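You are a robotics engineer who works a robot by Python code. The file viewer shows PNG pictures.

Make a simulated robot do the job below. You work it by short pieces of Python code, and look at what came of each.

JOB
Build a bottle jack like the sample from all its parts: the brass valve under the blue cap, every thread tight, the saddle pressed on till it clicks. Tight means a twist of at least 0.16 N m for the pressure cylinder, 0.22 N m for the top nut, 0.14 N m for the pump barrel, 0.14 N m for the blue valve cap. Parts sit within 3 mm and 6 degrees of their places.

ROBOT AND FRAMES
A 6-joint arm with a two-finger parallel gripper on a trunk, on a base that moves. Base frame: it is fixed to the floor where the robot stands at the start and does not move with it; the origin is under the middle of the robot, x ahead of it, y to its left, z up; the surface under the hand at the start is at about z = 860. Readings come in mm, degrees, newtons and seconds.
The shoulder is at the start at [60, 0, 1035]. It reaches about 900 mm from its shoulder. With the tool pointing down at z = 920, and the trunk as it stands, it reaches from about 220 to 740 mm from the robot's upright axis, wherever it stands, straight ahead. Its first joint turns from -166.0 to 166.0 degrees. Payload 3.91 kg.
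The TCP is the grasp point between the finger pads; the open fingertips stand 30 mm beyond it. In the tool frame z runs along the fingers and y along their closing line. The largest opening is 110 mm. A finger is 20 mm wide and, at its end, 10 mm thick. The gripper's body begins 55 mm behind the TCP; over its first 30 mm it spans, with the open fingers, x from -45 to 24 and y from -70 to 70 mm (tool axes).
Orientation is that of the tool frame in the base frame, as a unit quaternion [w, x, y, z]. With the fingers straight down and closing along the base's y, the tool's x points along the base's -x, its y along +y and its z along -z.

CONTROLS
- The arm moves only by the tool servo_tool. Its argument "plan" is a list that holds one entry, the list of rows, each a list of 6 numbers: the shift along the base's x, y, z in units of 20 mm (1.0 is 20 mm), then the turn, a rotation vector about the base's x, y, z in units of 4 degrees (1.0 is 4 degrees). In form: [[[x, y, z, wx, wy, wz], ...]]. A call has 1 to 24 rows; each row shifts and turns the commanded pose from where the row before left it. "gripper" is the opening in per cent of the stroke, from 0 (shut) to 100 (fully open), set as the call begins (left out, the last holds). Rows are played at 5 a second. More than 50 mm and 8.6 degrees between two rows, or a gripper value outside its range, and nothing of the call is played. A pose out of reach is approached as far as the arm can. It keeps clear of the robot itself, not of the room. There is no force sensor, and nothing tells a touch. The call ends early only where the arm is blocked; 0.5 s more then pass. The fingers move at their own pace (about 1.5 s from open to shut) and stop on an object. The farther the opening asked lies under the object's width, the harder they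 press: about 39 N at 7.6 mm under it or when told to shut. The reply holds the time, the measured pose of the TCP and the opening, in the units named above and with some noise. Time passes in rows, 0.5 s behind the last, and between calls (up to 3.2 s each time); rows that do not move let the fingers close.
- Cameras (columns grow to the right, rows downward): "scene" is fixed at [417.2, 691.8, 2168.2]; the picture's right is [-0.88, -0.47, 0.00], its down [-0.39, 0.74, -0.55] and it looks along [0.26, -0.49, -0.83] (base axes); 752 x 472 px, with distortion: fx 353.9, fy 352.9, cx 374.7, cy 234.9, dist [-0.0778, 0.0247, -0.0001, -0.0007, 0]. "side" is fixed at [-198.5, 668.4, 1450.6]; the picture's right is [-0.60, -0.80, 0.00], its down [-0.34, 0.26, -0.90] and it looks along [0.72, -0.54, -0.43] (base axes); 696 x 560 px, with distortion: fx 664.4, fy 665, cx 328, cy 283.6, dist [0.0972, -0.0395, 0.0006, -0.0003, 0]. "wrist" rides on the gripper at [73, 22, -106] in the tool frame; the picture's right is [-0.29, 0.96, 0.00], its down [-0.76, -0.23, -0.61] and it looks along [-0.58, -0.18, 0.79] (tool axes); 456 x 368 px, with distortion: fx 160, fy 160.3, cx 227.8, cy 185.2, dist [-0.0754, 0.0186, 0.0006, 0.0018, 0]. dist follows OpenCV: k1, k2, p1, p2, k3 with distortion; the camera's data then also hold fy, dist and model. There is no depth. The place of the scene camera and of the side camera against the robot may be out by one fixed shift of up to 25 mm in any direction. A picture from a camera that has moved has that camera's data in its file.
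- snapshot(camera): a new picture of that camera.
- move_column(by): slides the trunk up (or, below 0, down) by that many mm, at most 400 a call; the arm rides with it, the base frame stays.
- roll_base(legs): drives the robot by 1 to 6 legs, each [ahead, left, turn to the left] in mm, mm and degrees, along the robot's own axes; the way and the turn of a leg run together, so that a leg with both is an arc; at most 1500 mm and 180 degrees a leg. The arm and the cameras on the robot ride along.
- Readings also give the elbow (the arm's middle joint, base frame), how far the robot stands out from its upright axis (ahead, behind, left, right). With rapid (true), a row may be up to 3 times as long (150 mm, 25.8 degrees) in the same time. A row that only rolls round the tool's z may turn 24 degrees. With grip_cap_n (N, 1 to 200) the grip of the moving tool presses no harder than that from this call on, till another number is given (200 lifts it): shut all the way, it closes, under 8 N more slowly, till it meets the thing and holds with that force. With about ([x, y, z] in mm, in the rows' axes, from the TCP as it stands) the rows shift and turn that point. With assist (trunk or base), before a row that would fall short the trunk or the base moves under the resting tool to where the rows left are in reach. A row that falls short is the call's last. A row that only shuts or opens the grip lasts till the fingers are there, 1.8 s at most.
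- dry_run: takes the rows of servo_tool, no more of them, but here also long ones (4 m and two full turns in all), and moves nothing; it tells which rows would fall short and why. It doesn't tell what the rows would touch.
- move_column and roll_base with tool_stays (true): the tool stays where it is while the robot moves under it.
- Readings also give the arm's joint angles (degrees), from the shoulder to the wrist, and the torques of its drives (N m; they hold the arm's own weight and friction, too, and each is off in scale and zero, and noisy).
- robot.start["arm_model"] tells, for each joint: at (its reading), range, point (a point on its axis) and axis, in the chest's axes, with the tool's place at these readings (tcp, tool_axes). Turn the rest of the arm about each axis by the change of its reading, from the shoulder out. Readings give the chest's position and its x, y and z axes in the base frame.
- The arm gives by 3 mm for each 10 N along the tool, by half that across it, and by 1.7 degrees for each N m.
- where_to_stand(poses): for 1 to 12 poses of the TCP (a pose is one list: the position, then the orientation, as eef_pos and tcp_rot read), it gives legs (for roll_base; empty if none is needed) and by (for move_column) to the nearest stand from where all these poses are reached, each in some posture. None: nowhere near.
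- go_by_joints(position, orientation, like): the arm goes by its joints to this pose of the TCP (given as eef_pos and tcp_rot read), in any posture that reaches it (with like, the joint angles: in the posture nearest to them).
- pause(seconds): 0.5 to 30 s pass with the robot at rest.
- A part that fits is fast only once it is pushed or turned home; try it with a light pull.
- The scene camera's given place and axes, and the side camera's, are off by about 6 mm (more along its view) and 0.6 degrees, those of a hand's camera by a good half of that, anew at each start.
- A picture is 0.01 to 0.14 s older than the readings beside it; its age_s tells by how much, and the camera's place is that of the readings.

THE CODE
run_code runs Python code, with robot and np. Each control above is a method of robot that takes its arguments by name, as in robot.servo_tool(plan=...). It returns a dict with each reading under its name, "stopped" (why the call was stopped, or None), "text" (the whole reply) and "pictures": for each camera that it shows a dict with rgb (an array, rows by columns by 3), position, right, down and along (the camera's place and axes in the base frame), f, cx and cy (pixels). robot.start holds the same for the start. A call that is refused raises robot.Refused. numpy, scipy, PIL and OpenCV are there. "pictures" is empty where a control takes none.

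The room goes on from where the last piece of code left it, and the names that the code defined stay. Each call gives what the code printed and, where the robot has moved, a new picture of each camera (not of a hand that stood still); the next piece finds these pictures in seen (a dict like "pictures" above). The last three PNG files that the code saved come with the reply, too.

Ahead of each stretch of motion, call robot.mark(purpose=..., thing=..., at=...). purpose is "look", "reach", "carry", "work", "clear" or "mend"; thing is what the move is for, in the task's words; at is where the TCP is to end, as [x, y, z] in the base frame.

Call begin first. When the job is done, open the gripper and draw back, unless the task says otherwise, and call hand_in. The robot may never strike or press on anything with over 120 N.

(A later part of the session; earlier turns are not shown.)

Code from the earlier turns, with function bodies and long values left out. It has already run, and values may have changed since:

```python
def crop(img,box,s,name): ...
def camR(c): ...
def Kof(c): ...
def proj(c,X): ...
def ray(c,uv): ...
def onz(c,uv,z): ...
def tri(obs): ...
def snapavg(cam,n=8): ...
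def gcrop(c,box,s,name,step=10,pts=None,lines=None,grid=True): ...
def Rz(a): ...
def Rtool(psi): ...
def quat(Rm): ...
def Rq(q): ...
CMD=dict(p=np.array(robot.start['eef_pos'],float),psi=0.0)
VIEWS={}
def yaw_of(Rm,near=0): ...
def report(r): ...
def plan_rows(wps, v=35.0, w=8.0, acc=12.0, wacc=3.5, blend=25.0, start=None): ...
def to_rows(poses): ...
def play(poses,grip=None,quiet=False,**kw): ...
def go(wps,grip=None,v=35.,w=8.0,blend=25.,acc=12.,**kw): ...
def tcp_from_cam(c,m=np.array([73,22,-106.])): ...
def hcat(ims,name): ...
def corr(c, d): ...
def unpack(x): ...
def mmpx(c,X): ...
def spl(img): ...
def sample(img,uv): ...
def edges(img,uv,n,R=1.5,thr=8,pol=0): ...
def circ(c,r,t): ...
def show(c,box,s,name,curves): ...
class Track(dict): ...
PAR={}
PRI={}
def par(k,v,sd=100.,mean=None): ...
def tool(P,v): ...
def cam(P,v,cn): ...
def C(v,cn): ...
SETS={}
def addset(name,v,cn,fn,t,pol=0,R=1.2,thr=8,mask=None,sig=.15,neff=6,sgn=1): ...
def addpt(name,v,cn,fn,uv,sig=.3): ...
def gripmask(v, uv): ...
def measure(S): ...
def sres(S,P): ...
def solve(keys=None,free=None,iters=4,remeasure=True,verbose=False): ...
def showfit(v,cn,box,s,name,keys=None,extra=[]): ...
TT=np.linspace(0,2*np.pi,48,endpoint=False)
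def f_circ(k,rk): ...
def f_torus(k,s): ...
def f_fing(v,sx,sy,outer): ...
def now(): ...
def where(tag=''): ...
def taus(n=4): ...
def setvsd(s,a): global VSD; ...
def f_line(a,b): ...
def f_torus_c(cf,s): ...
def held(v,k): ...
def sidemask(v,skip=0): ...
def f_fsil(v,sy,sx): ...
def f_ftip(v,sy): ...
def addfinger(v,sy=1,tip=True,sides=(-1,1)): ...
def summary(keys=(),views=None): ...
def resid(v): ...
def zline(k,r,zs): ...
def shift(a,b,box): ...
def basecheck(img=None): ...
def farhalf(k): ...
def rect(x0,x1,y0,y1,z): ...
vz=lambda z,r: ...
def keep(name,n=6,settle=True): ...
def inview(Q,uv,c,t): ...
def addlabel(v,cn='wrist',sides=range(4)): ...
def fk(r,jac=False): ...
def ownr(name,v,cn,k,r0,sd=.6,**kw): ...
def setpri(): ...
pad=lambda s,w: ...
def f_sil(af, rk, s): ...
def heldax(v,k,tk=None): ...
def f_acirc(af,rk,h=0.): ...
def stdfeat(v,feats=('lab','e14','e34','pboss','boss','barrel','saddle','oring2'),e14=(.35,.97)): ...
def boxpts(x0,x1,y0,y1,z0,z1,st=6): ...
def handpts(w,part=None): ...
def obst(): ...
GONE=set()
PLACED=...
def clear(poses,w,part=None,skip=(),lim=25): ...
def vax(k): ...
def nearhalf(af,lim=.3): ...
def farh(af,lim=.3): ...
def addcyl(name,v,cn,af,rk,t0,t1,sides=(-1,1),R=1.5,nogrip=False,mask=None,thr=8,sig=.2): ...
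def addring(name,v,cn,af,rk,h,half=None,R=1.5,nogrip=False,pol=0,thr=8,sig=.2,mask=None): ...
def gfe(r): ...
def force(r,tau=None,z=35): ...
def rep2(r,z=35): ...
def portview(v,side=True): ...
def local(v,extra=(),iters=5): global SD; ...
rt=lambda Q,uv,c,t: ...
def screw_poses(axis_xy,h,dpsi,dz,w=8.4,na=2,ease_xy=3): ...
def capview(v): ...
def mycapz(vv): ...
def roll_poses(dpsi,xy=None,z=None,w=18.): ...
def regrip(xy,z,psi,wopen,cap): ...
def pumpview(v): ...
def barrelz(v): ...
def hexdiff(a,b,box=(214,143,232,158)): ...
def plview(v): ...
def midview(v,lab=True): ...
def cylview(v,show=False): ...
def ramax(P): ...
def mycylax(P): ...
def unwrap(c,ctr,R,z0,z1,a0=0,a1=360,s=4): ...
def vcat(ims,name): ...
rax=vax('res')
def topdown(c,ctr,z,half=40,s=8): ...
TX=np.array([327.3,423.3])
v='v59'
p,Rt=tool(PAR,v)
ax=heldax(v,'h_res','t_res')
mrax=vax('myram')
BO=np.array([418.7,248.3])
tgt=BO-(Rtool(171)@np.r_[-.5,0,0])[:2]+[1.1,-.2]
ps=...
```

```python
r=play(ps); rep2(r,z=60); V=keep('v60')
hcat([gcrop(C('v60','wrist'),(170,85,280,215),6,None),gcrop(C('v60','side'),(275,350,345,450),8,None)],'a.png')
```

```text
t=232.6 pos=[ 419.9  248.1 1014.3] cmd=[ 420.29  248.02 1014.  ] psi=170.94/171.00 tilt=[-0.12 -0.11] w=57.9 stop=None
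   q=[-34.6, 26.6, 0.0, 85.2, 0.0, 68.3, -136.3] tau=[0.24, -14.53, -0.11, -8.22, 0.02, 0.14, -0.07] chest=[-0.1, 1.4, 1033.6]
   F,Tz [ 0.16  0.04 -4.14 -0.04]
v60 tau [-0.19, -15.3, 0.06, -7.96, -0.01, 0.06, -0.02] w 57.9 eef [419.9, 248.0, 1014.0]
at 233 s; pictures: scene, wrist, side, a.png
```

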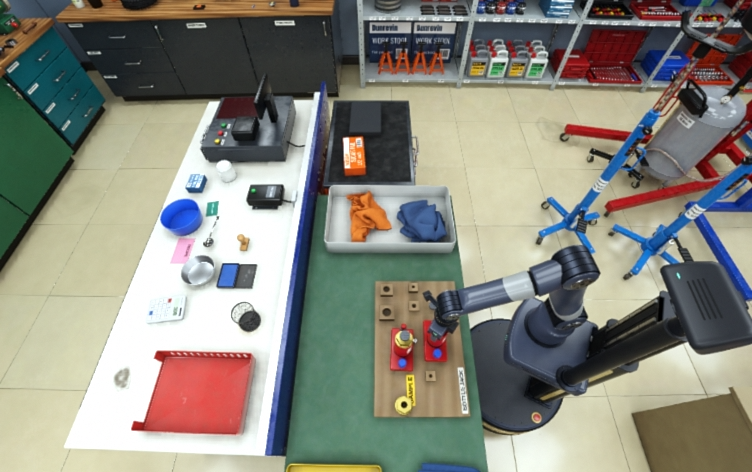

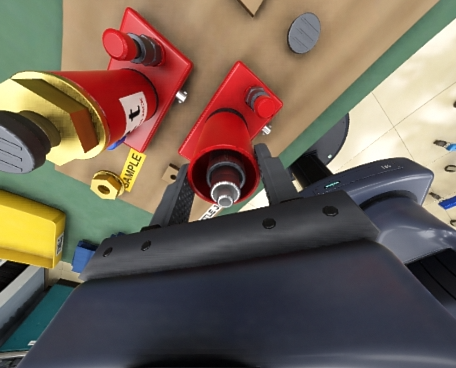

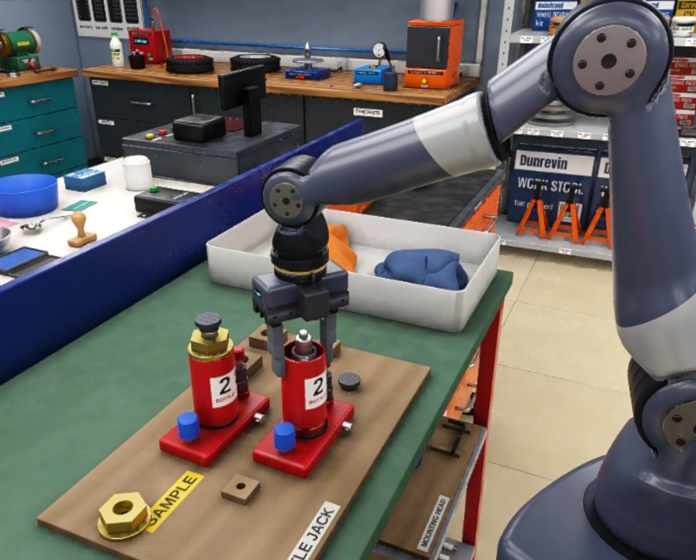

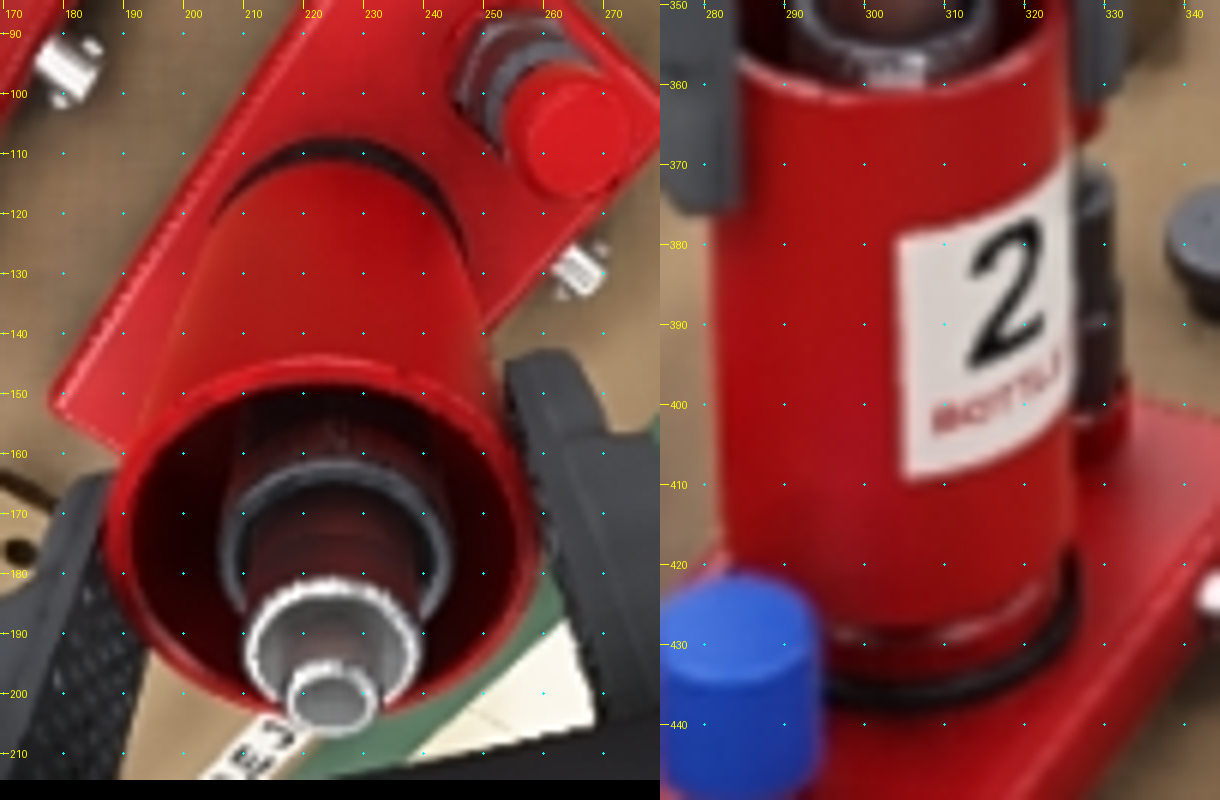

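```python
v='v60'; tool(PAR,v); stdfeat(v,('saddle',))
addset('vhole',v,'wrist',f_circ('vhole','vhole_r'),TT,pol=1,R=2,mask=inview); addset('nut_i',v,'wrist',f_circ('nut','nut_ri'),TT,pol=1,R=1.5,sig=.25,mask=inview)
addset('edge14',v,'wrist',f_line('c1','c4'),np.linspace(.03,.35,25),R=2,mask=inview)
addfinger(v,sy=1 if (C(v,'side')['position']-tool(PAR,v)[0])@tool(PAR,v)[1][:,1]>0 else -1)
par('t_mycyl',[0,0],.15); PRI['mycyl']=(np.array([418.5,248.2,1007.4]),np.array([.4,.4,.5]))
addring('mc_i',v,'wrist',mycylax,'hc_ri',0.,pol=1,half='near',nogrip=True,R=2)
addring('mc_o',v,'wrist',mycylax,'cyl_R',0.3,pol=-1,half='near',nogrip=True,R=2,sig=.4)
par('h_res2',[-.5,0,6.3],[1,.4,1]); par('t_res2',[0,0],[.5,.3]); ax=heldax(v,'h_res2','t_res2'); par('res_L',100,.7)
addring('hres_i',v,'wrist',ax,'res_ri',0.,pol=1,R=2,nogrip=True,half='near'); addcyl('hres',v,'wrist',ax,'res_ro',35,80,R=2,nogrip=True,thr=5); addcyl('hres',v,'side',ax,'res_ro',35,85,R=2,sides=(-1,1))
addring('hres_b',v,'wrist',ax,'res_ro','res_L',pol=-1,R=2,nogrip=True,half='near',mask=lambda Q,uv,c,t:(uv[:,0]>209)&(uv[:,0]<243))
addset('oring_o',v,'wrist',f_torus('oring3',1),TT,pol=1,R=1.5,sig=.25,mask=lambda Q,uv,c,t:uv[:,1]<116)
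addset('oring_o',v,'side',f_torus('oring3',1),TT,pol=1,R=1.5,sig=.25,mask=lambda Q,uv,c,t:(uv[:,1]>425)&(uv[:,0]>296))
local(v,extra={'h_res2','t_res2','mycyl'},iters=6); summary(['h_res2','t_res2','mycyl'],[v])
a,u=ax(PAR); print('top',a,'foot',a+100*u)
hcat([showfit(v,'wrist',(170,85,280,215),6,None),showfit(v,'side',(275,340,345,450),7,None)],'a.png')
```

```text
h_res2 [0.03 0.33 5.56] [0.26 0.15 0.68]
t_res2 [0.09 0.16] [0.13 0.13]
mycyl [ 418.69  248.6  1007.48] [0.26 0.2  0.43]
v60 fit [ 420.26  249.8  1014.49] fit-cmd [-0.04  1.78  0.49] dpsi -0.04 tilt [-0.15 -0.1 ] cam-cmd [-0.88  2.23  0.02] eef-cmd [-0.39 -0.02  0.  ]
top [ 420.22  249.46 1008.93] foot [420.06 248.99 908.93]
at 233 s; pictures: a.png
```

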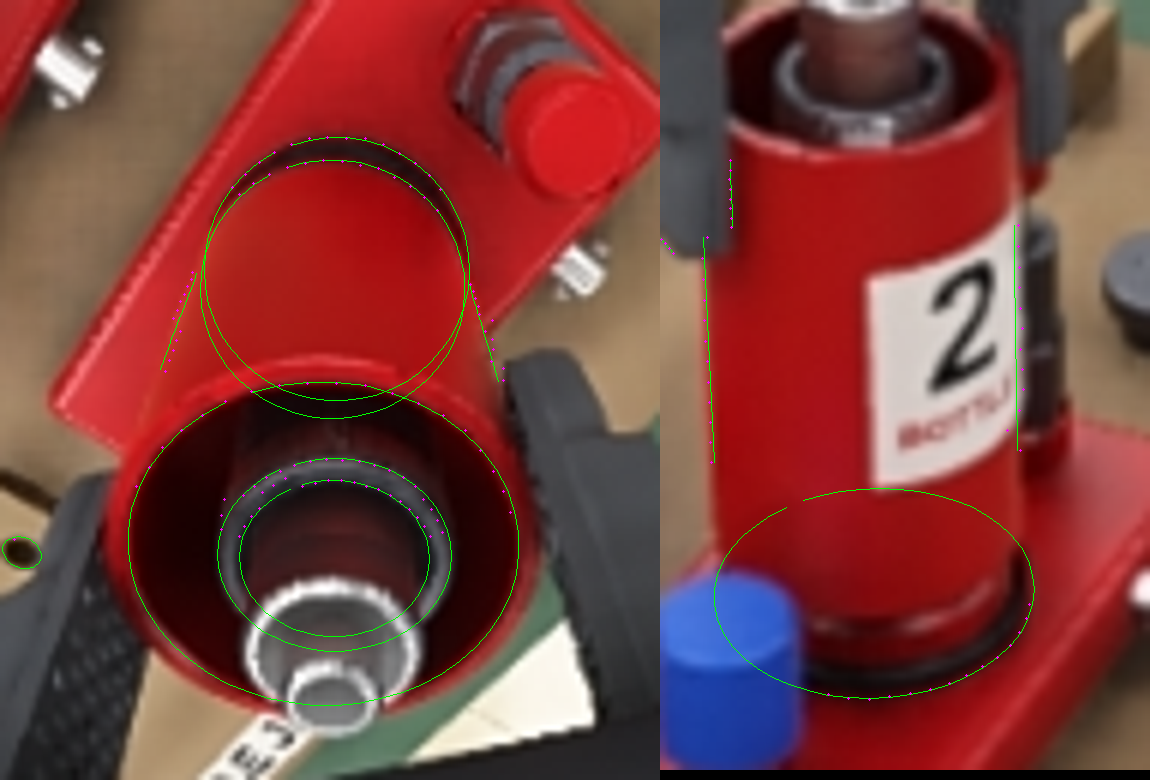

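```python
x,y=CMD['p'][0]-1.2,CMD['p'][1]-.4
robot.mark(purpose='carry',thing='reservoir tube',at=[round(x,1),round(y,1),1000])
r=play([[x,y,1011,171],[x,y,1007,171],[x,y,1003,171],[x,y,1000.5,171],[x,y,999.5,171]]); rep2(r,z=60); where()
V=keep('v61',settle=False); basecheck(V['side']['rgb'])
hcat([gcrop(C('v61','side'),(180,340,250,445),7,None),gcrop(C('v61','side'),(270,345,340,450),7,None)],'a.png')
```

```text
t=234.1 pos=[ 417.9  247.9 1003.5] cmd=[419.09 247.62 999.5 ] psi=170.82/171.00 tilt=[ 0. -0.] w=57.9 stop=None
   q=[-34.6, 27.1, 0.0, 86.8, 0.0, 66.0, -136.2] tau=[-1.66, -12.89, 0.11, -4.84, 0.25, 0.28, -0.02] chest=[0.1, 1.2, 1035.3]
   F,Tz [ 1.67 -0.71  2.17 -0.02]
 true [ 418.56  248.5  1001.59] err [-0.54  0.88  2.09] psi 170.89 tilt [0.07 0.03]
v61 tau [-1.66, -12.89, 0.11, -4.84, 0.25, 0.28, -0.02] w 57.9 eef [417.9, 247.9, 1003.5]
{'port': (13.2, 5.56), 'corner1': (-1.04, -0.43), 'corner2': (-1.58, 0.04), 'knob': (-0.32, 0.25), 'corner3': (0.15, 0.1), 'scap': (-0.13, 0.06), 'saddle': (-0.03, -0.0)}
at 234 s; pictures: scene, wrist, side, a.png
```

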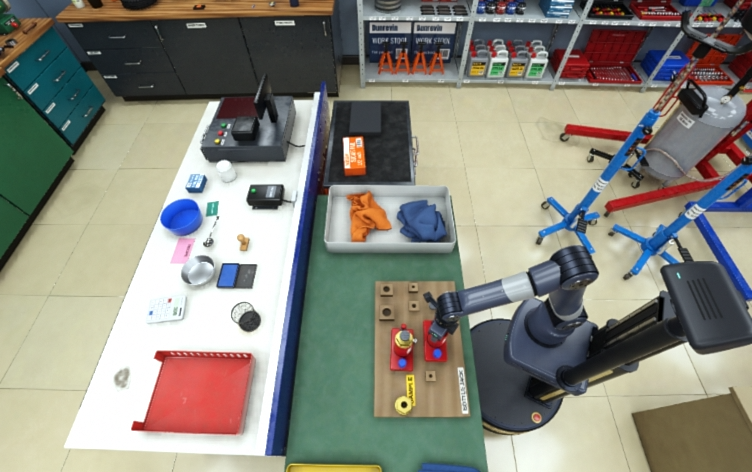

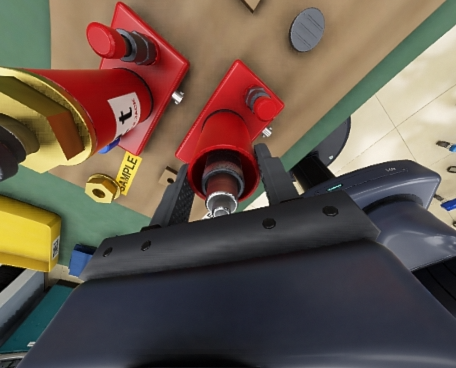

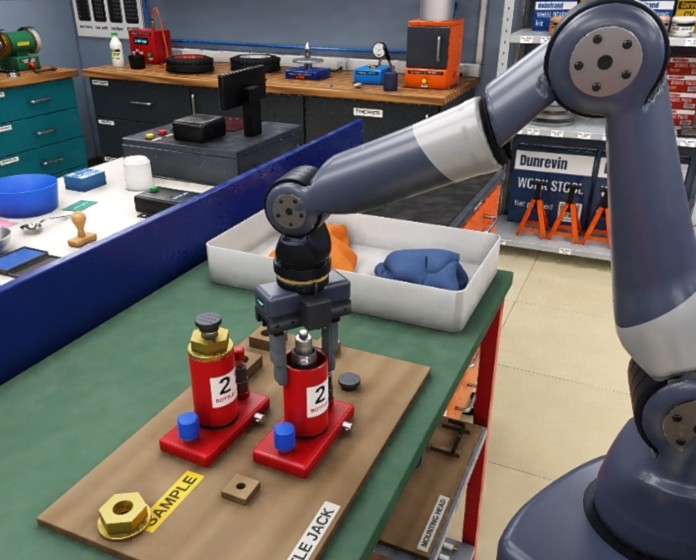

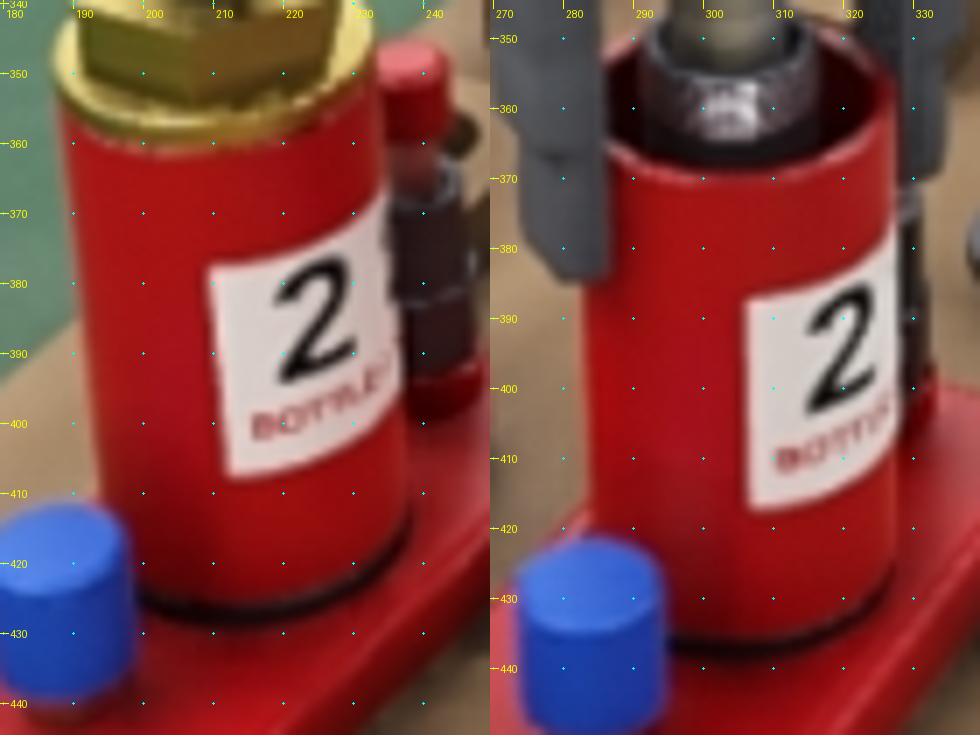

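```python
vcat([unwrap(C('v61','side'),[418.6,248.3],29,888,1005,60,260,4),unwrap(C('v61','side'),PAR['s_saddle'],29,888,1005,60,260,4)],'a.png')
# hexagon model
par('nut_af',46.,1.); par('nut_a',-1.,3.); par('nut_H',18.,2.); par('fl_R',30.,2.); par('fl_h',18.,2.)
def f_hex(af,ak,i,h=0.,yawf=None):
    def f(P,c,t):
        a,u=af(P); hh=P[h][0] if isinstance(h,str) else h; a=a+hh*u
        n=u*np.sign(u[2]); e1=np.cross([0,1,0],n); e1/=np.linalg.norm(e1); e2=np.cross(n,e1)
        R=P['nut_af'][0]/np.sqrt(3); a0=np.radians(P[ak][0]+60*i+(0 if yawf is None else yawf(P))); a1=a0+np.pi/3
        A=a+R*(np.cos(a0)*e1+np.sin(a0)*e2); B=a+R*(np.cos(a1)*e1+np.sin(a1)*e2)
        return A+t[:,None]*(B-A)
    return f
nax=vax('nut')
def addhex(name,v,cn,af,ak,nogrip=False,R=1.5,mask=None,sides=range(6)):
    for i in sides:
        S=addset(f'{name}{i}',v,cn,f_hex(af,ak,i),np.linspace(.15,.85,8),pol=-1,R=R,neff=2,sig=.2,mask=mask,thr=10); S['nogrip']=nogrip
for v,cn in[('v61','side'),('v60','wrist'),('v56','wrist'),('v16','wrist')]:
    addhex('nuthex',v,cn,nax,'nut_a',mask=inview if cn=='wrist' else None); addring('nut_i',v,cn,nax,'nut_ri',0.,pol=1,mask=inview if cn=='wrist' else None)
addring('nut_fl','v61','side',nax,'fl_R','fl_h',half='near',pol=-1,R=2.5,sig=.4)
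PRI['nut']=(PAR['nut'].copy(),np.array([3,3,3.]))
SD=solve([k for k in SETS if k[0].startswith('nut')],free={'nut','nut_af','nut_a','nut_ri','fl_R','fl_h'},iters=5)
for k in SD: print(k,PAR[k],SD[k])
hcat([showfit('v61','side',(90,480,160,550),8,None),showfit('v16','wrist',tuple((np.r_[proj(C('v16','wrist'),PAR['nut'])[0]-35,proj(C('v16','wrist'),PAR['nut'])[0]+35]).astype(int)),8,None)],'b.png')
```

```text
fl_R [28.93] [0.8]
fl_h [17.56] [1.02]
nut [424.19 498.11 892.34] [0.04 0.04 0.04]
nut_a [-1.45] [0.44]
nut_af [45.66] [0.1]
nut_ri [11.02] [0.03]
at 234 s; pictures: a.png, b.png
```

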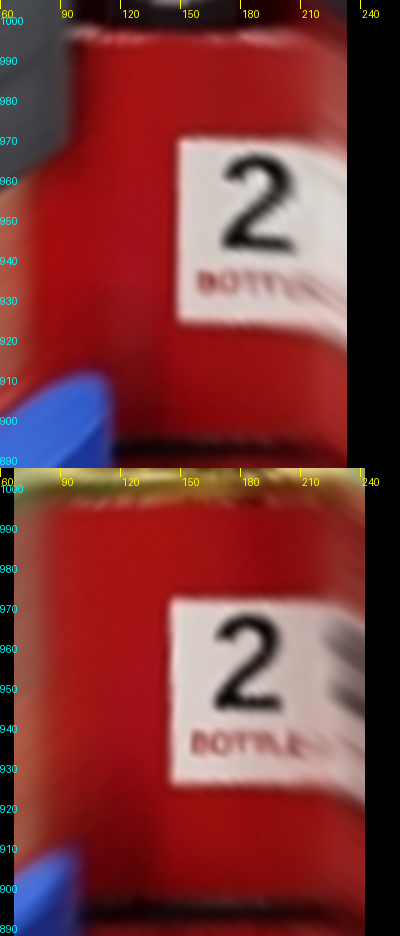

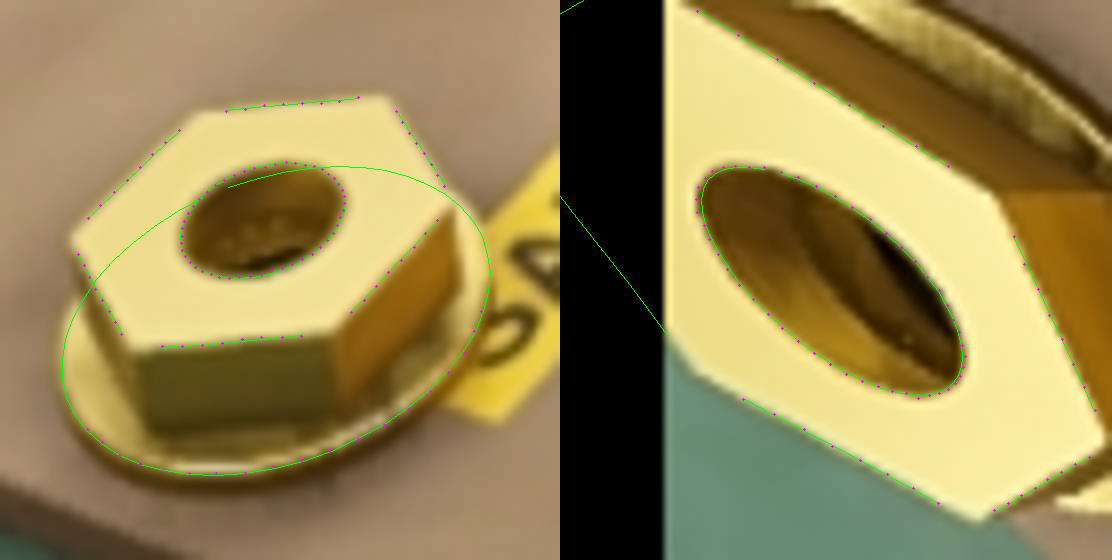

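```python
PLACED['myres']=(418.6,248.3,29.,996.5)
x,y=CMD['p'][:2]
robot.mark(purpose='clear',thing='reservoir tube',at=[round(x,1),round(y,1),1074])
ps=np.array([[x,y,1001.5,171],[x,y,1003,171],[x,y,1020,171],[x,y,1048,171.5],[x,y,1074,172]])
r=play(ps,grip=70,quiet=True)
NX=np.array([425.3,497.6])
robot.mark(purpose='reach',thing='top nut',at=[425.3,497.6,907])
ps=plan_rows([(420,300,1078,173),(NX[0],NX[1],965,178.4),(NX[0],NX[1],907,178.4)],v=38,w=8,blend=25); print(len(ps)); clear(ps,66)
r=play(ps,grip=62)
V=keep('v62')
```

```text
11
clearance {('fing', 'myram'): (6.8, [420.0, 308.0, 1070.0, 173.0]), ('fing', 'nut'): (1.0, [425.0, 498.0, 919.0, 178.0])}
t=238.2 pos=[422.8 496.5 908.2] cmd=[425.3 497.6 907. ] psi=178.62/178.40 tilt=[-0.23 -0.11] w=62.4 stop=None
   q=[-53.8, 60.4, 0.0, 46.5, 0.1, 73.1, -124.9] tau=[0.18, -22.17, -0.01, -6.33, -0.02, -0.04, -0.02] chest=[1.0, 1.4, 1035.2]
v62 tau [-0.35, -21.9, 0.02, -6.85, -0.02, 0.06, 0.0] w 62.4 eef [422.9, 496.4, 908.4]
at 239 s; pictures: scene, wrist, side
```

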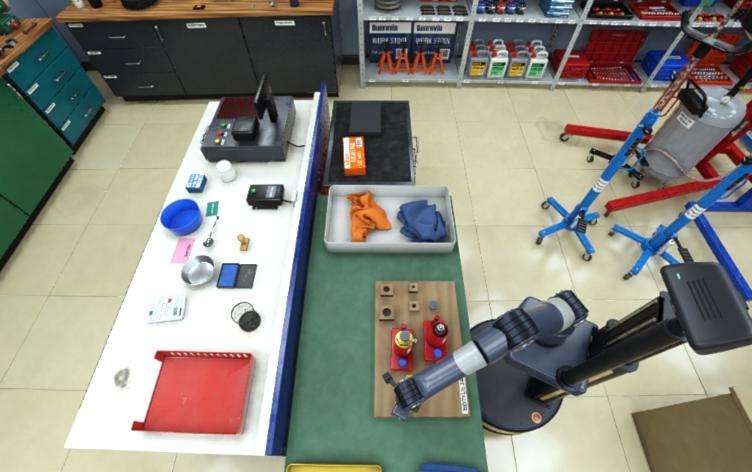

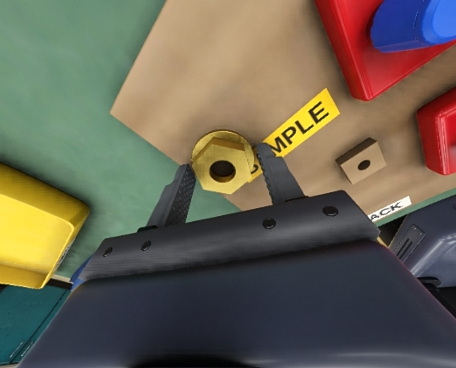

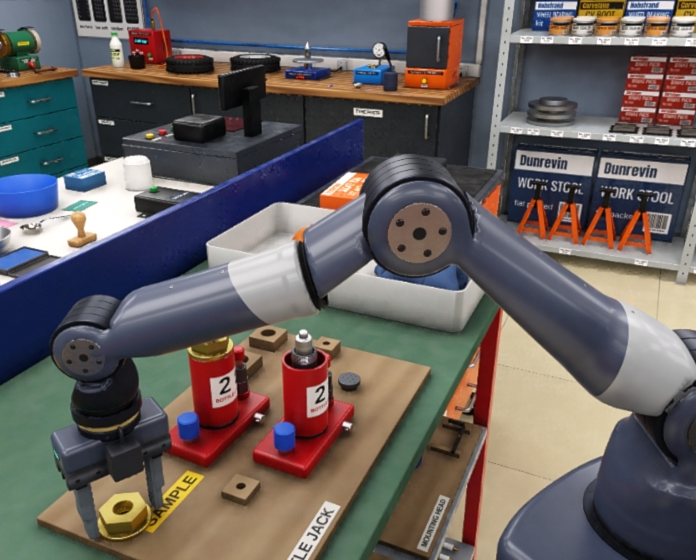

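```python
v='v62'; p,Rt=tool(PAR,v); basecheck(VIEWS[v]['side']['rgb'])
addhex('nuthex',v,'wrist',nax,'nut_a',nogrip=True,R=2.5); addring('nut_i',v,'wrist',nax,'nut_ri',0.,pol=1,nogrip=True,R=2.5)
addset('edge34',v,'wrist',f_line('c3','c4'),np.linspace(.02,.15,12),R=2.5,mask=inview); addset('edge23',v,'wrist',f_line('c3','c2'),np.linspace(.01,.15,15),R=2.5,mask=inview)
addset('vhole',v,'wrist',f_circ('vhole','vhole_r'),TT,pol=1,R=2,mask=inview)
addfinger(v,sy=1); addfinger(v,sy=-1)
local(v); summary([],[v]); p,Rt=tool(PAR,v); print('h',Rt.T@(PAR['nut']-p))
addring('mr_peg',v,'side',mrax,'peg_r',.5,pol=-1,R=2,sig=.3); addring('mr_shl',v,'side',mrax,'ram_rs','ram_sh',pol=-1,R=2,sig=.3,half='near')
solve([k for k in SETS if k[1]==v and k[0][:2]=='mr'],free={'myram'},iters=4); print(PAR['myram'])
print('ram shift',shift(VIEWS['v59']['side']['rgb'],VIEWS[v]['side']['rgb'],(294,327,314,345)))
hcat([showfit(v,'wrist',(170,115,280,215),6,None),showfit(v,'side',(70,470,175,550),7,None)],'a.png')
```

```text
{'port': (13.0, 6.11), 'corner1': (-1.13, -0.53), 'corner2': (-1.38, -0.03), 'knob': (-0.31, 0.21), 'corner3': (0.19, 0.05), 'scap': (-0.04, -0.1), 'saddle': (-0.11, 0.02)}
v62 fit [423.63 497.35 907.92] fit-cmd [-1.67 -0.25  0.92] dpsi 0.42 tilt [-0.1   0.11] cam-cmd [-3.15  0.14 -0.92] eef-cmd [-2.4 -1.2  1.4]
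h [ 0.57 -0.74 15.58]
[ 418.67  248.64 1034.37]
ram shift [-0.01 -0.  ]
at 239 s; pictures: a.png
```

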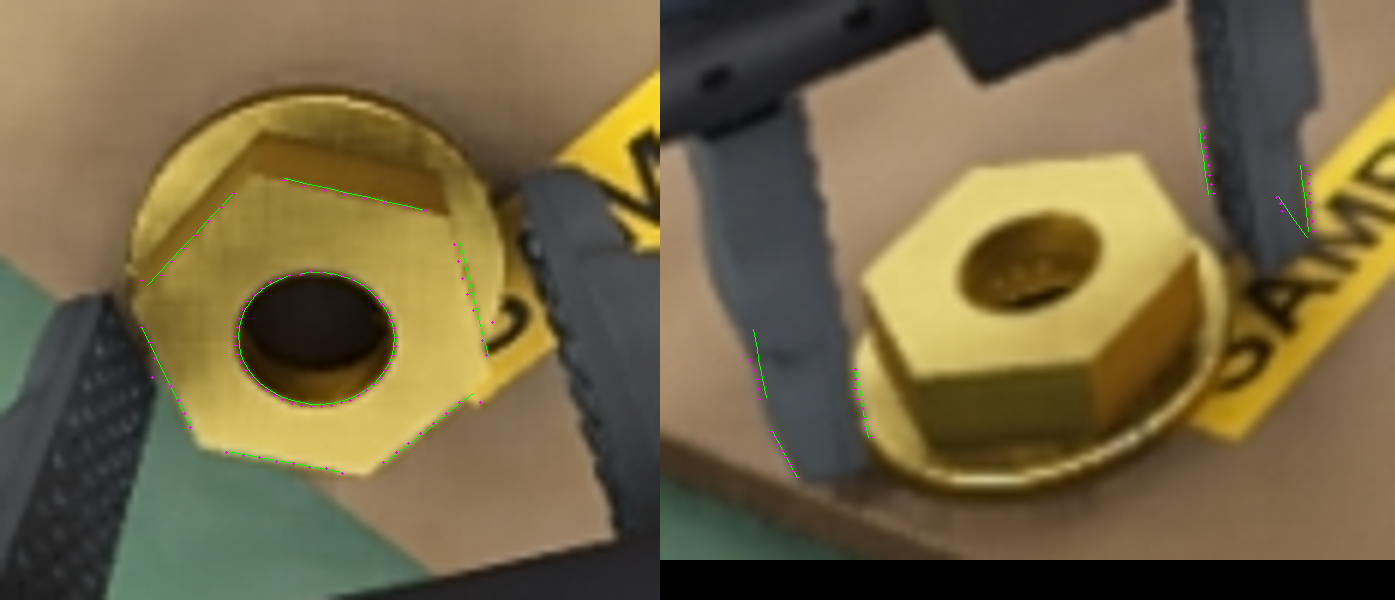

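```python
addring('mr_peg','v60','wrist',mrax,'peg_r',.5,pol=-1,R=2,sig=.3,nogrip=True); addring('mr_shl','v60','wrist',mrax,'ram_rs','ram_sh',pol=-1,R=2,sig=.3,half='near',nogrip=True)
PRI['myram']=(np.array([418.6,248.3,1034.6]),np.array([1.5,1.5,1.5]))
SD=solve([k for k in SETS if k[0][:3]=='mr_'],free={'myram'},iters=4); print(PAR['myram'],SD)
r=play([np.r_[NX,907,178.4]],grip=0,grip_cap_n=30)
GONE.add('nut')
tgt=PAR['myram'][:2]-(Rtool(203)@np.r_[.57,0,0])[:2]+[0.9,-.7]
robot.mark(purpose='carry',thing='top nut',at=[round(tgt[0],1),round(tgt[1],1),1058])
ps=plan_rows([(NX[0],NX[1],945,179),(421,330,1085,194),(tgt[0],tgt[1],1096,201),(tgt[0],tgt[1],1058,203)],v=32,w=8,acc=10,blend=20)
print(len(ps),tgt); d=clear(ps,46,part=(30,16,38.2)); print(ps.round(0)[-7:])
if 44<r['gripper_width']<48:
    r=play(ps); rep2(r); V=keep('v63')
    hcat([gcrop(C('v63','wrist'),(180,115,270,210),7,None),gcrop(C('v63','side'),(270,300,340,375),9,None)],'a.png')
```

```text
[ 418.54  248.94 1034.51] {'myram': array([0.11, 0.11, 0.1 ])}
t=239.9 pos=[422.8 496.5 908.2] cmd=[425.3 497.6 907. ] psi=178.74/178.40 tilt=[-0.23 -0.11] w=45.1 stop=None
   q=[-53.8, 60.5, 0.0, 46.4, 0.1, 73.3, -124.9] tau=[0.43, -21.54, -0.03, -6.85, -0.01, 0.29, -0.03] chest=[1.0, 1.5, 1035.2]
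14 [418.92 248.02]
clearance {('part', 'myram'): (16.3, [420.0, 289.0, 1090.0, 197.0]), ('fing', 'myram'): (11.7, [419.0, 248.0, 1065.0, 203.0]), ('part', 'mycyl'): (18.4, [419.0, 248.0, 1058.0, 203.0]), ('fing', 'mycyl'): (21.6, [419.0, 248.0, 1058.0, 203.0]), ('part', 'myres'): (23.3, [419.0, 248.0, 1058.0, 203.0])}
[[ 422.  361. 1059.  191.]
 [ 421.  338. 1078.  193.]
 [ 420.  309. 1088.  196.]
 [ 420.  279. 1092.  198.]
 [ 419.  251. 1088.  201.]
 [ 419.  248. 1068.  202.]
 [ 419.  248. 1058.  203.]]
t=243.1 pos=[ 418.3  247.9 1059.5] cmd=[ 418.92  248.02 1058.  ] psi=203.18/203.00 tilt=[-0.07 -0.25] w=45.1 stop=None
   q=[-34.8, 23.5, 0.0, 81.3, -0.2, 75.2, -168.4] tau=[-0.42, -13.66, 0.06, -7.74, -0.08, 0.14, -0.01] chest=[0.3, 0.1, 1034.4]
   F,Tz [ 0.19  0.23 -2.33  0.  ]
v63 tau [-0.09, -13.5, 0.0, -7.88, -0.03, 0.07, -0.02] w 45.1 eef [418.1, 248.0, 1059.8]
at 244 s; pictures: scene, wrist, side, a.png
```

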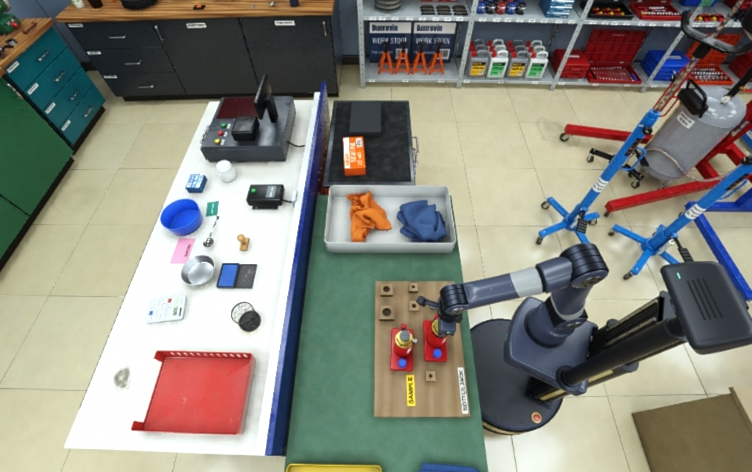

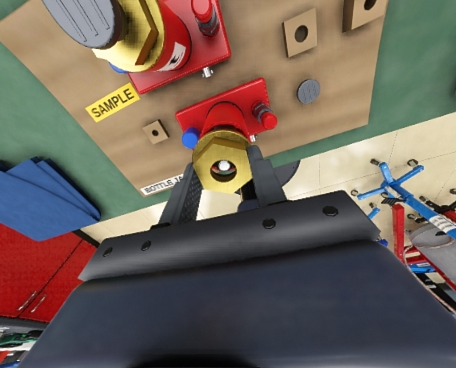

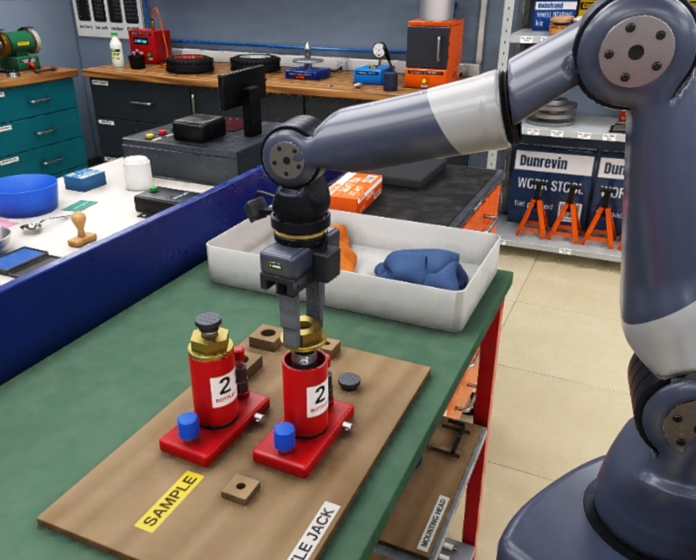

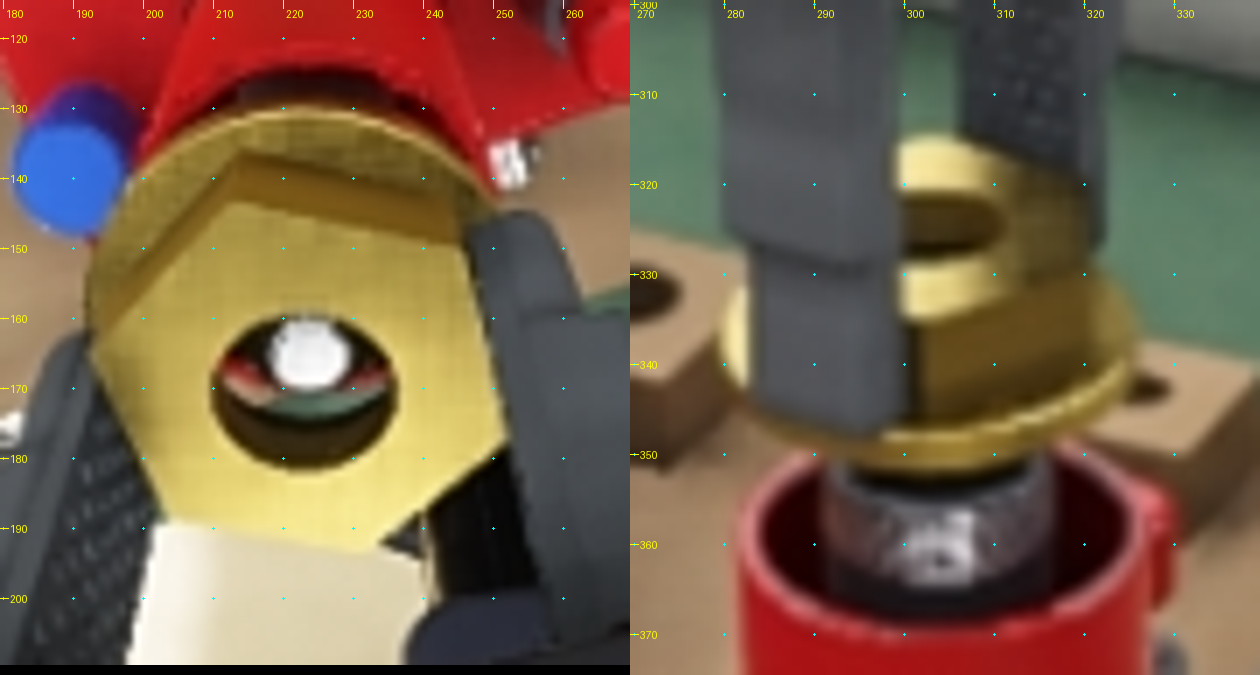

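```python
v='v63'; midview(v,lab=False)
par('h_nut',[.57,0,15.6],[.6,.4,.6]); par('t_nut',[0,0],[.5,.3]); ax=heldax(v,'h_nut','t_nut'); par('a_v63',-1.45+203-178.4,1.5)
addhex('hn',v,'wrist',ax,'a_v63',nogrip=True,R=1.5); 
for i in range(6): SETS[(f'hn{i}',v,'wrist')]['pol']=0
addring('hn_i',v,'wrist',ax,'nut_ri',0.,pol=1,nogrip=True,mask=lambda Q,uv,c,t:(uv[:,1]>165)|(abs(uv[:,0]-224)>7))
addring('hn_i',v,'side',ax,'nut_ri',0.,pol=1,mask=lambda Q,uv,c,t:uv[:,0]>301)
addring('mr_peg',v,'wrist',mrax,'peg_r',.5,pol=-1,R=2,sig=.3,nogrip=True,mask=lambda Q,uv,c,t:uv[:,1]>162)
addring('hn_fl',v,'side',ax,'fl_R','fl_h',half='near',pol=-1,R=1.5,sig=.4,mask=lambda Q,uv,c,t:uv[:,0]>301)
local(v,extra={'h_nut','t_nut','a_v63'},iters=6); summary(['h_nut','t_nut','a_v63'],[v])
a,u=ax(PAR); print('top',a,'bottom',a+22.5*u,'ram',PAR['myram'],'cyl',PAR['mycyl'])
print({k[0]+k[2]:np.round(sres(SETS[k],PAR).mean(),2) for k in SETS if k[1]==v and len(SETS[k]['m'])})
hcat([showfit(v,'wrist',(180,115,270,210),7,None),showfit(v,'side',(270,300,340,375),9,None)],'a.png')
```

```text
h_nut [ 0.56 -0.07 15.53] [0.09 0.07 0.14]
t_nut [0.31 0.05] [0.32 0.25]
a_v63 [23.2] [0.52]
v63 fit [ 418.03  248.93 1060.  ] fit-cmd [-0.89  0.91  2.  ] dpsi 0.32 tilt [ 0.08 -0.28] cam-cmd [-0.64 -0.34  1.59] eef-cmd [-0.82 -0.02  1.8 ]
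top [ 418.53  249.14 1044.47] bottom [ 418.68  249.06 1021.98] ram [ 418.54  248.94 1034.51] cyl [ 418.69  248.6  1007.48]
{'saddlewrist': np.float64(-0.11), 'edge12wrist': np.float64(-0.0), 'edge14wrist': np.float64(-0.05), 'edge34wrist': np.float64(-0.06), 'vholewrist': np.float64(0.11), 'bholewrist': np.float64(0.03), 'fsil-1-1side': np.float64(0.11), 'fsil-11side': np.float64(-0.01), 'ftip-1side': np.float64(0.17), 'hn0wrist': np.float64(0.2), 'hn1wrist': np.float64(0.15), 'hn2wrist': np.float64(0.2), 'hn3wrist': np.float64(-0.02), 'hn4wrist': np.float64(0.28), 'hn5wrist': np.float64(0.07), 'hn_iwrist': np.float64(-0.23), 'hn_iside': np.float64(0.14), 'mr_pegwrist': np.float64(0.39), 'hn_flside': np.float64(0.01)}
at 244 s; pictures: a.png
```

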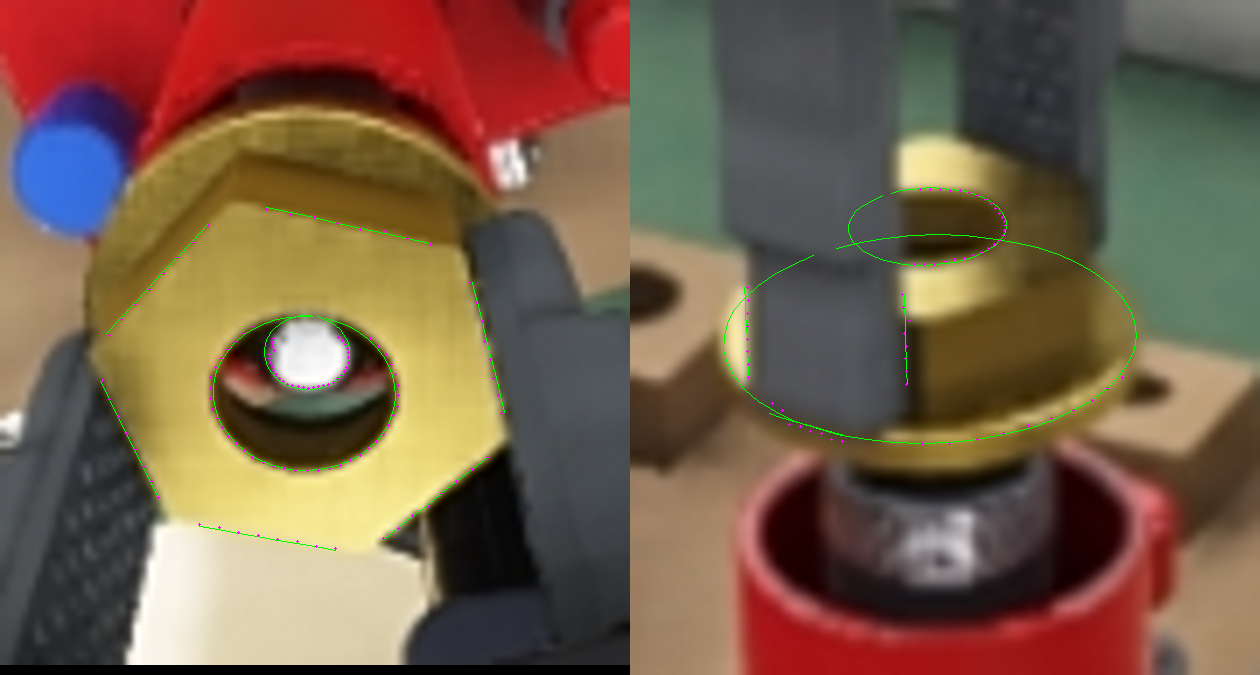

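```python
x,y=CMD['p'][0],CMD['p'][1]-.3
robot.mark(purpose='carry',thing='top nut',at=[round(x,1),round(y,1),1035])
r=play([[x,y,z,203] for z in(1055,1051,1047,1043,1040.5)]); F=force(r); print(F); p,_=where()
if not r['stopped'] and F[2]<3 and p[2]-CMD['p'][2]<3.5:
    r=play([[x,y,z,203] for z in(1038,1036,1035)]); rep2(r); where()
V=keep('v64',settle=False)
hcat([gcrop(C('v64','wrist'),(180,115,270,210),7,None),gcrop(C('v64','side'),(270,310,340,385),9,None)],'a.png')
```

```text
t=244.9 pos=[ 417.7  248.8 1042.2] cmd=[ 418.92  247.72 1040.5 ] psi=203.18/203.00 tilt=[-0.04 -0.36] w=45.1 stop=None
   q=[-34.9, 24.5, 0.0, 83.2, -0.3, 72.3, -168.2] tau=[-1.24, -13.21, 0.27, -7.77, 0.17, 0.0, 0.02] chest=[0.3, -0.1, 1034.4]
[ 0.35 -1.14 -1.54  0.02]
 true [ 418.07  248.78 1041.1 ] err [-0.85  1.06  0.6 ] psi 203.31 tilt [ 0.07 -0.29]
t=245.7 pos=[ 417.   247.2 1038.2] cmd=[ 418.92  247.72 1035.  ] psi=203.18/203.00 tilt=[-0.07 -0.25] w=45.1 stop=None
   q=[-34.7, 24.7, 0.0, 83.6, -0.1, 71.8, -168.5] tau=[0.16, -10.66, -0.22, -5.07, -0.05, -0.17, -0.1] chest=[0.1, -0.1, 1034.6]
   F,Tz [-0.82 -0.38  5.99 -0.08]
 true [ 417.64  247.61 1038.35] err [-1.28 -0.11  3.35] psi 203.34 tilt [-0.05 -0.21]
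v64 tau [0.16, -10.66, -0.22, -5.07, -0.05, -0.17, -0.1] w 45.1 eef [417.0, 247.2, 1038.2]
at 246 s; pictures: scene, wrist, side, a.png
```

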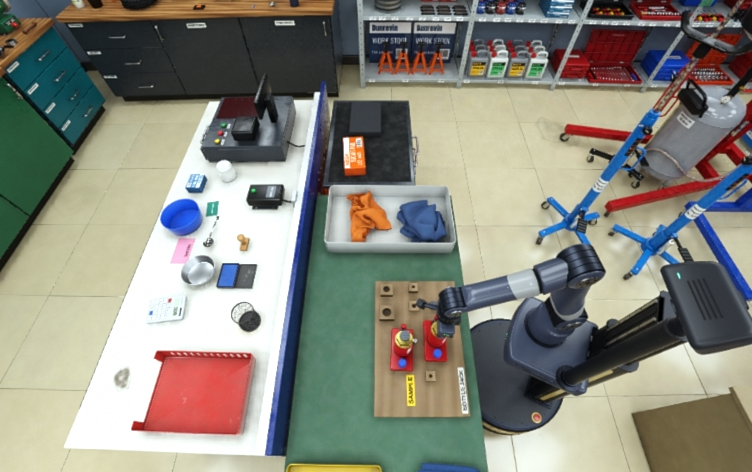

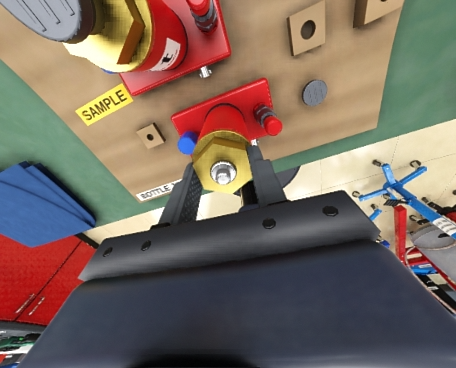

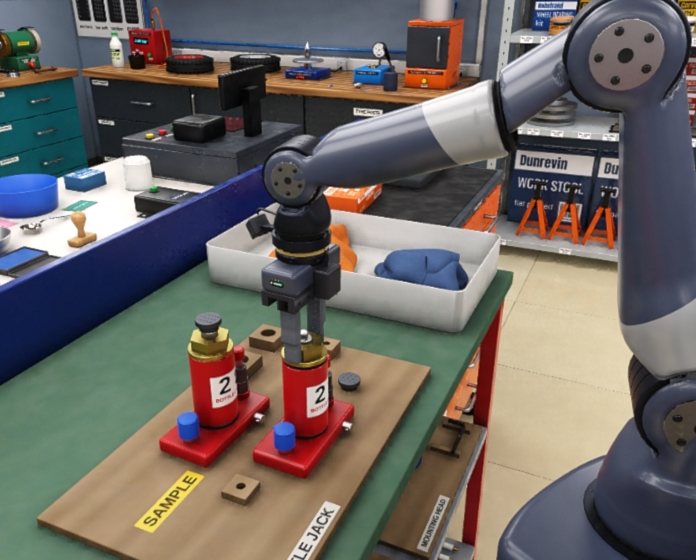

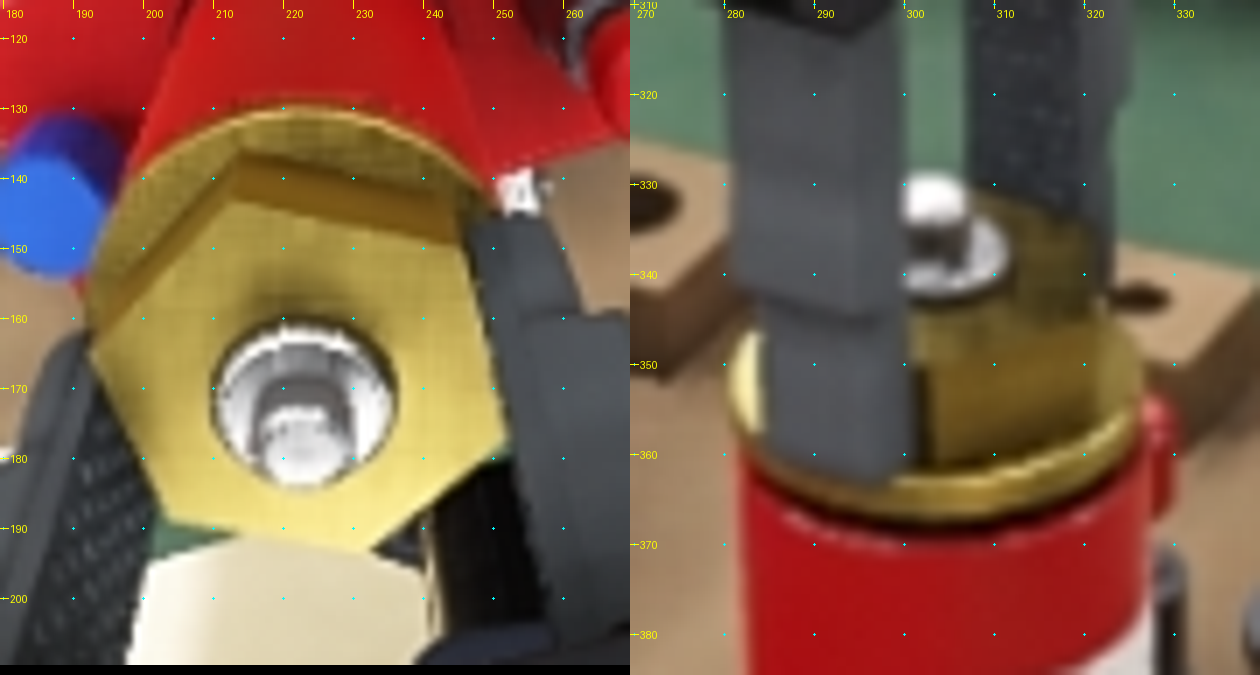

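```python
AX=np.array([419.6,248.1]); hN=[.56,0]
ps=screw_poses(AX,hN,-337,-0.6,w=17.); print(len(ps)); clear(ps,46)
robot.mark(purpose='work',thing='top nut',at=ps[-1,:3].round(1).tolist())
r=play(ps,rapid=True); rep2(r); where()
V=keep('v65',settle=False); basecheck(V['side']['rgb'])
hcat([gcrop(C('v64','side'),(270,310,340,385),9,None),gcrop(C('v65','side'),(270,310,340,385),9,None)],'a.png')
```

```text
21
clearance {('fing', 'mycyl'): (6.0, [420.0, 249.0, 1035.0, 88.0]), ('fing', 'myram'): (10.9, [420.0, 249.0, 1035.0, 88.0]), ('fing', 'myres'): (7.9, [419.0, 248.0, 1034.0, -109.0])}
t=250.3 pos=[ 417.2  247.4 1036.9] cmd=[ 419.21  247.7  1034.4 ] psi=-133.74/-134.00 tilt=[ 0.09 -0.21] w=45.1 stop=None
   q=[-34.7, 24.8, 0.0, 83.8, -0.2, 71.5, 168.5] tau=[-0.58, -13.12, -0.18, -7.14, 0.11, 0.16, 0.0] chest=[0.3, -0.1, 1034.4]
   F,Tz [ 0.65 -0.35 -0.93  0.01]
 true [ 417.84  248.41 1036.94] err [-1.37  0.71  2.54] psi -133.65 tilt [-0.05 -0.21]
v65 tau [-0.58, -13.12, -0.18, -7.14, 0.11, 0.16, 0.0] w 45.1 eef [417.2, 247.4, 1036.9]
{'port': (13.23, 5.69), 'corner1': (-1.02, -0.39), 'corner2': (-1.56, 0.03), 'knob': (-0.32, 0.29), 'corner3': (0.15, 0.13), 'scap': (-0.13, 0.07), 'saddle': (-0.02, -0.01)}
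at 250 s; pictures: scene, wrist, side, a.png
```

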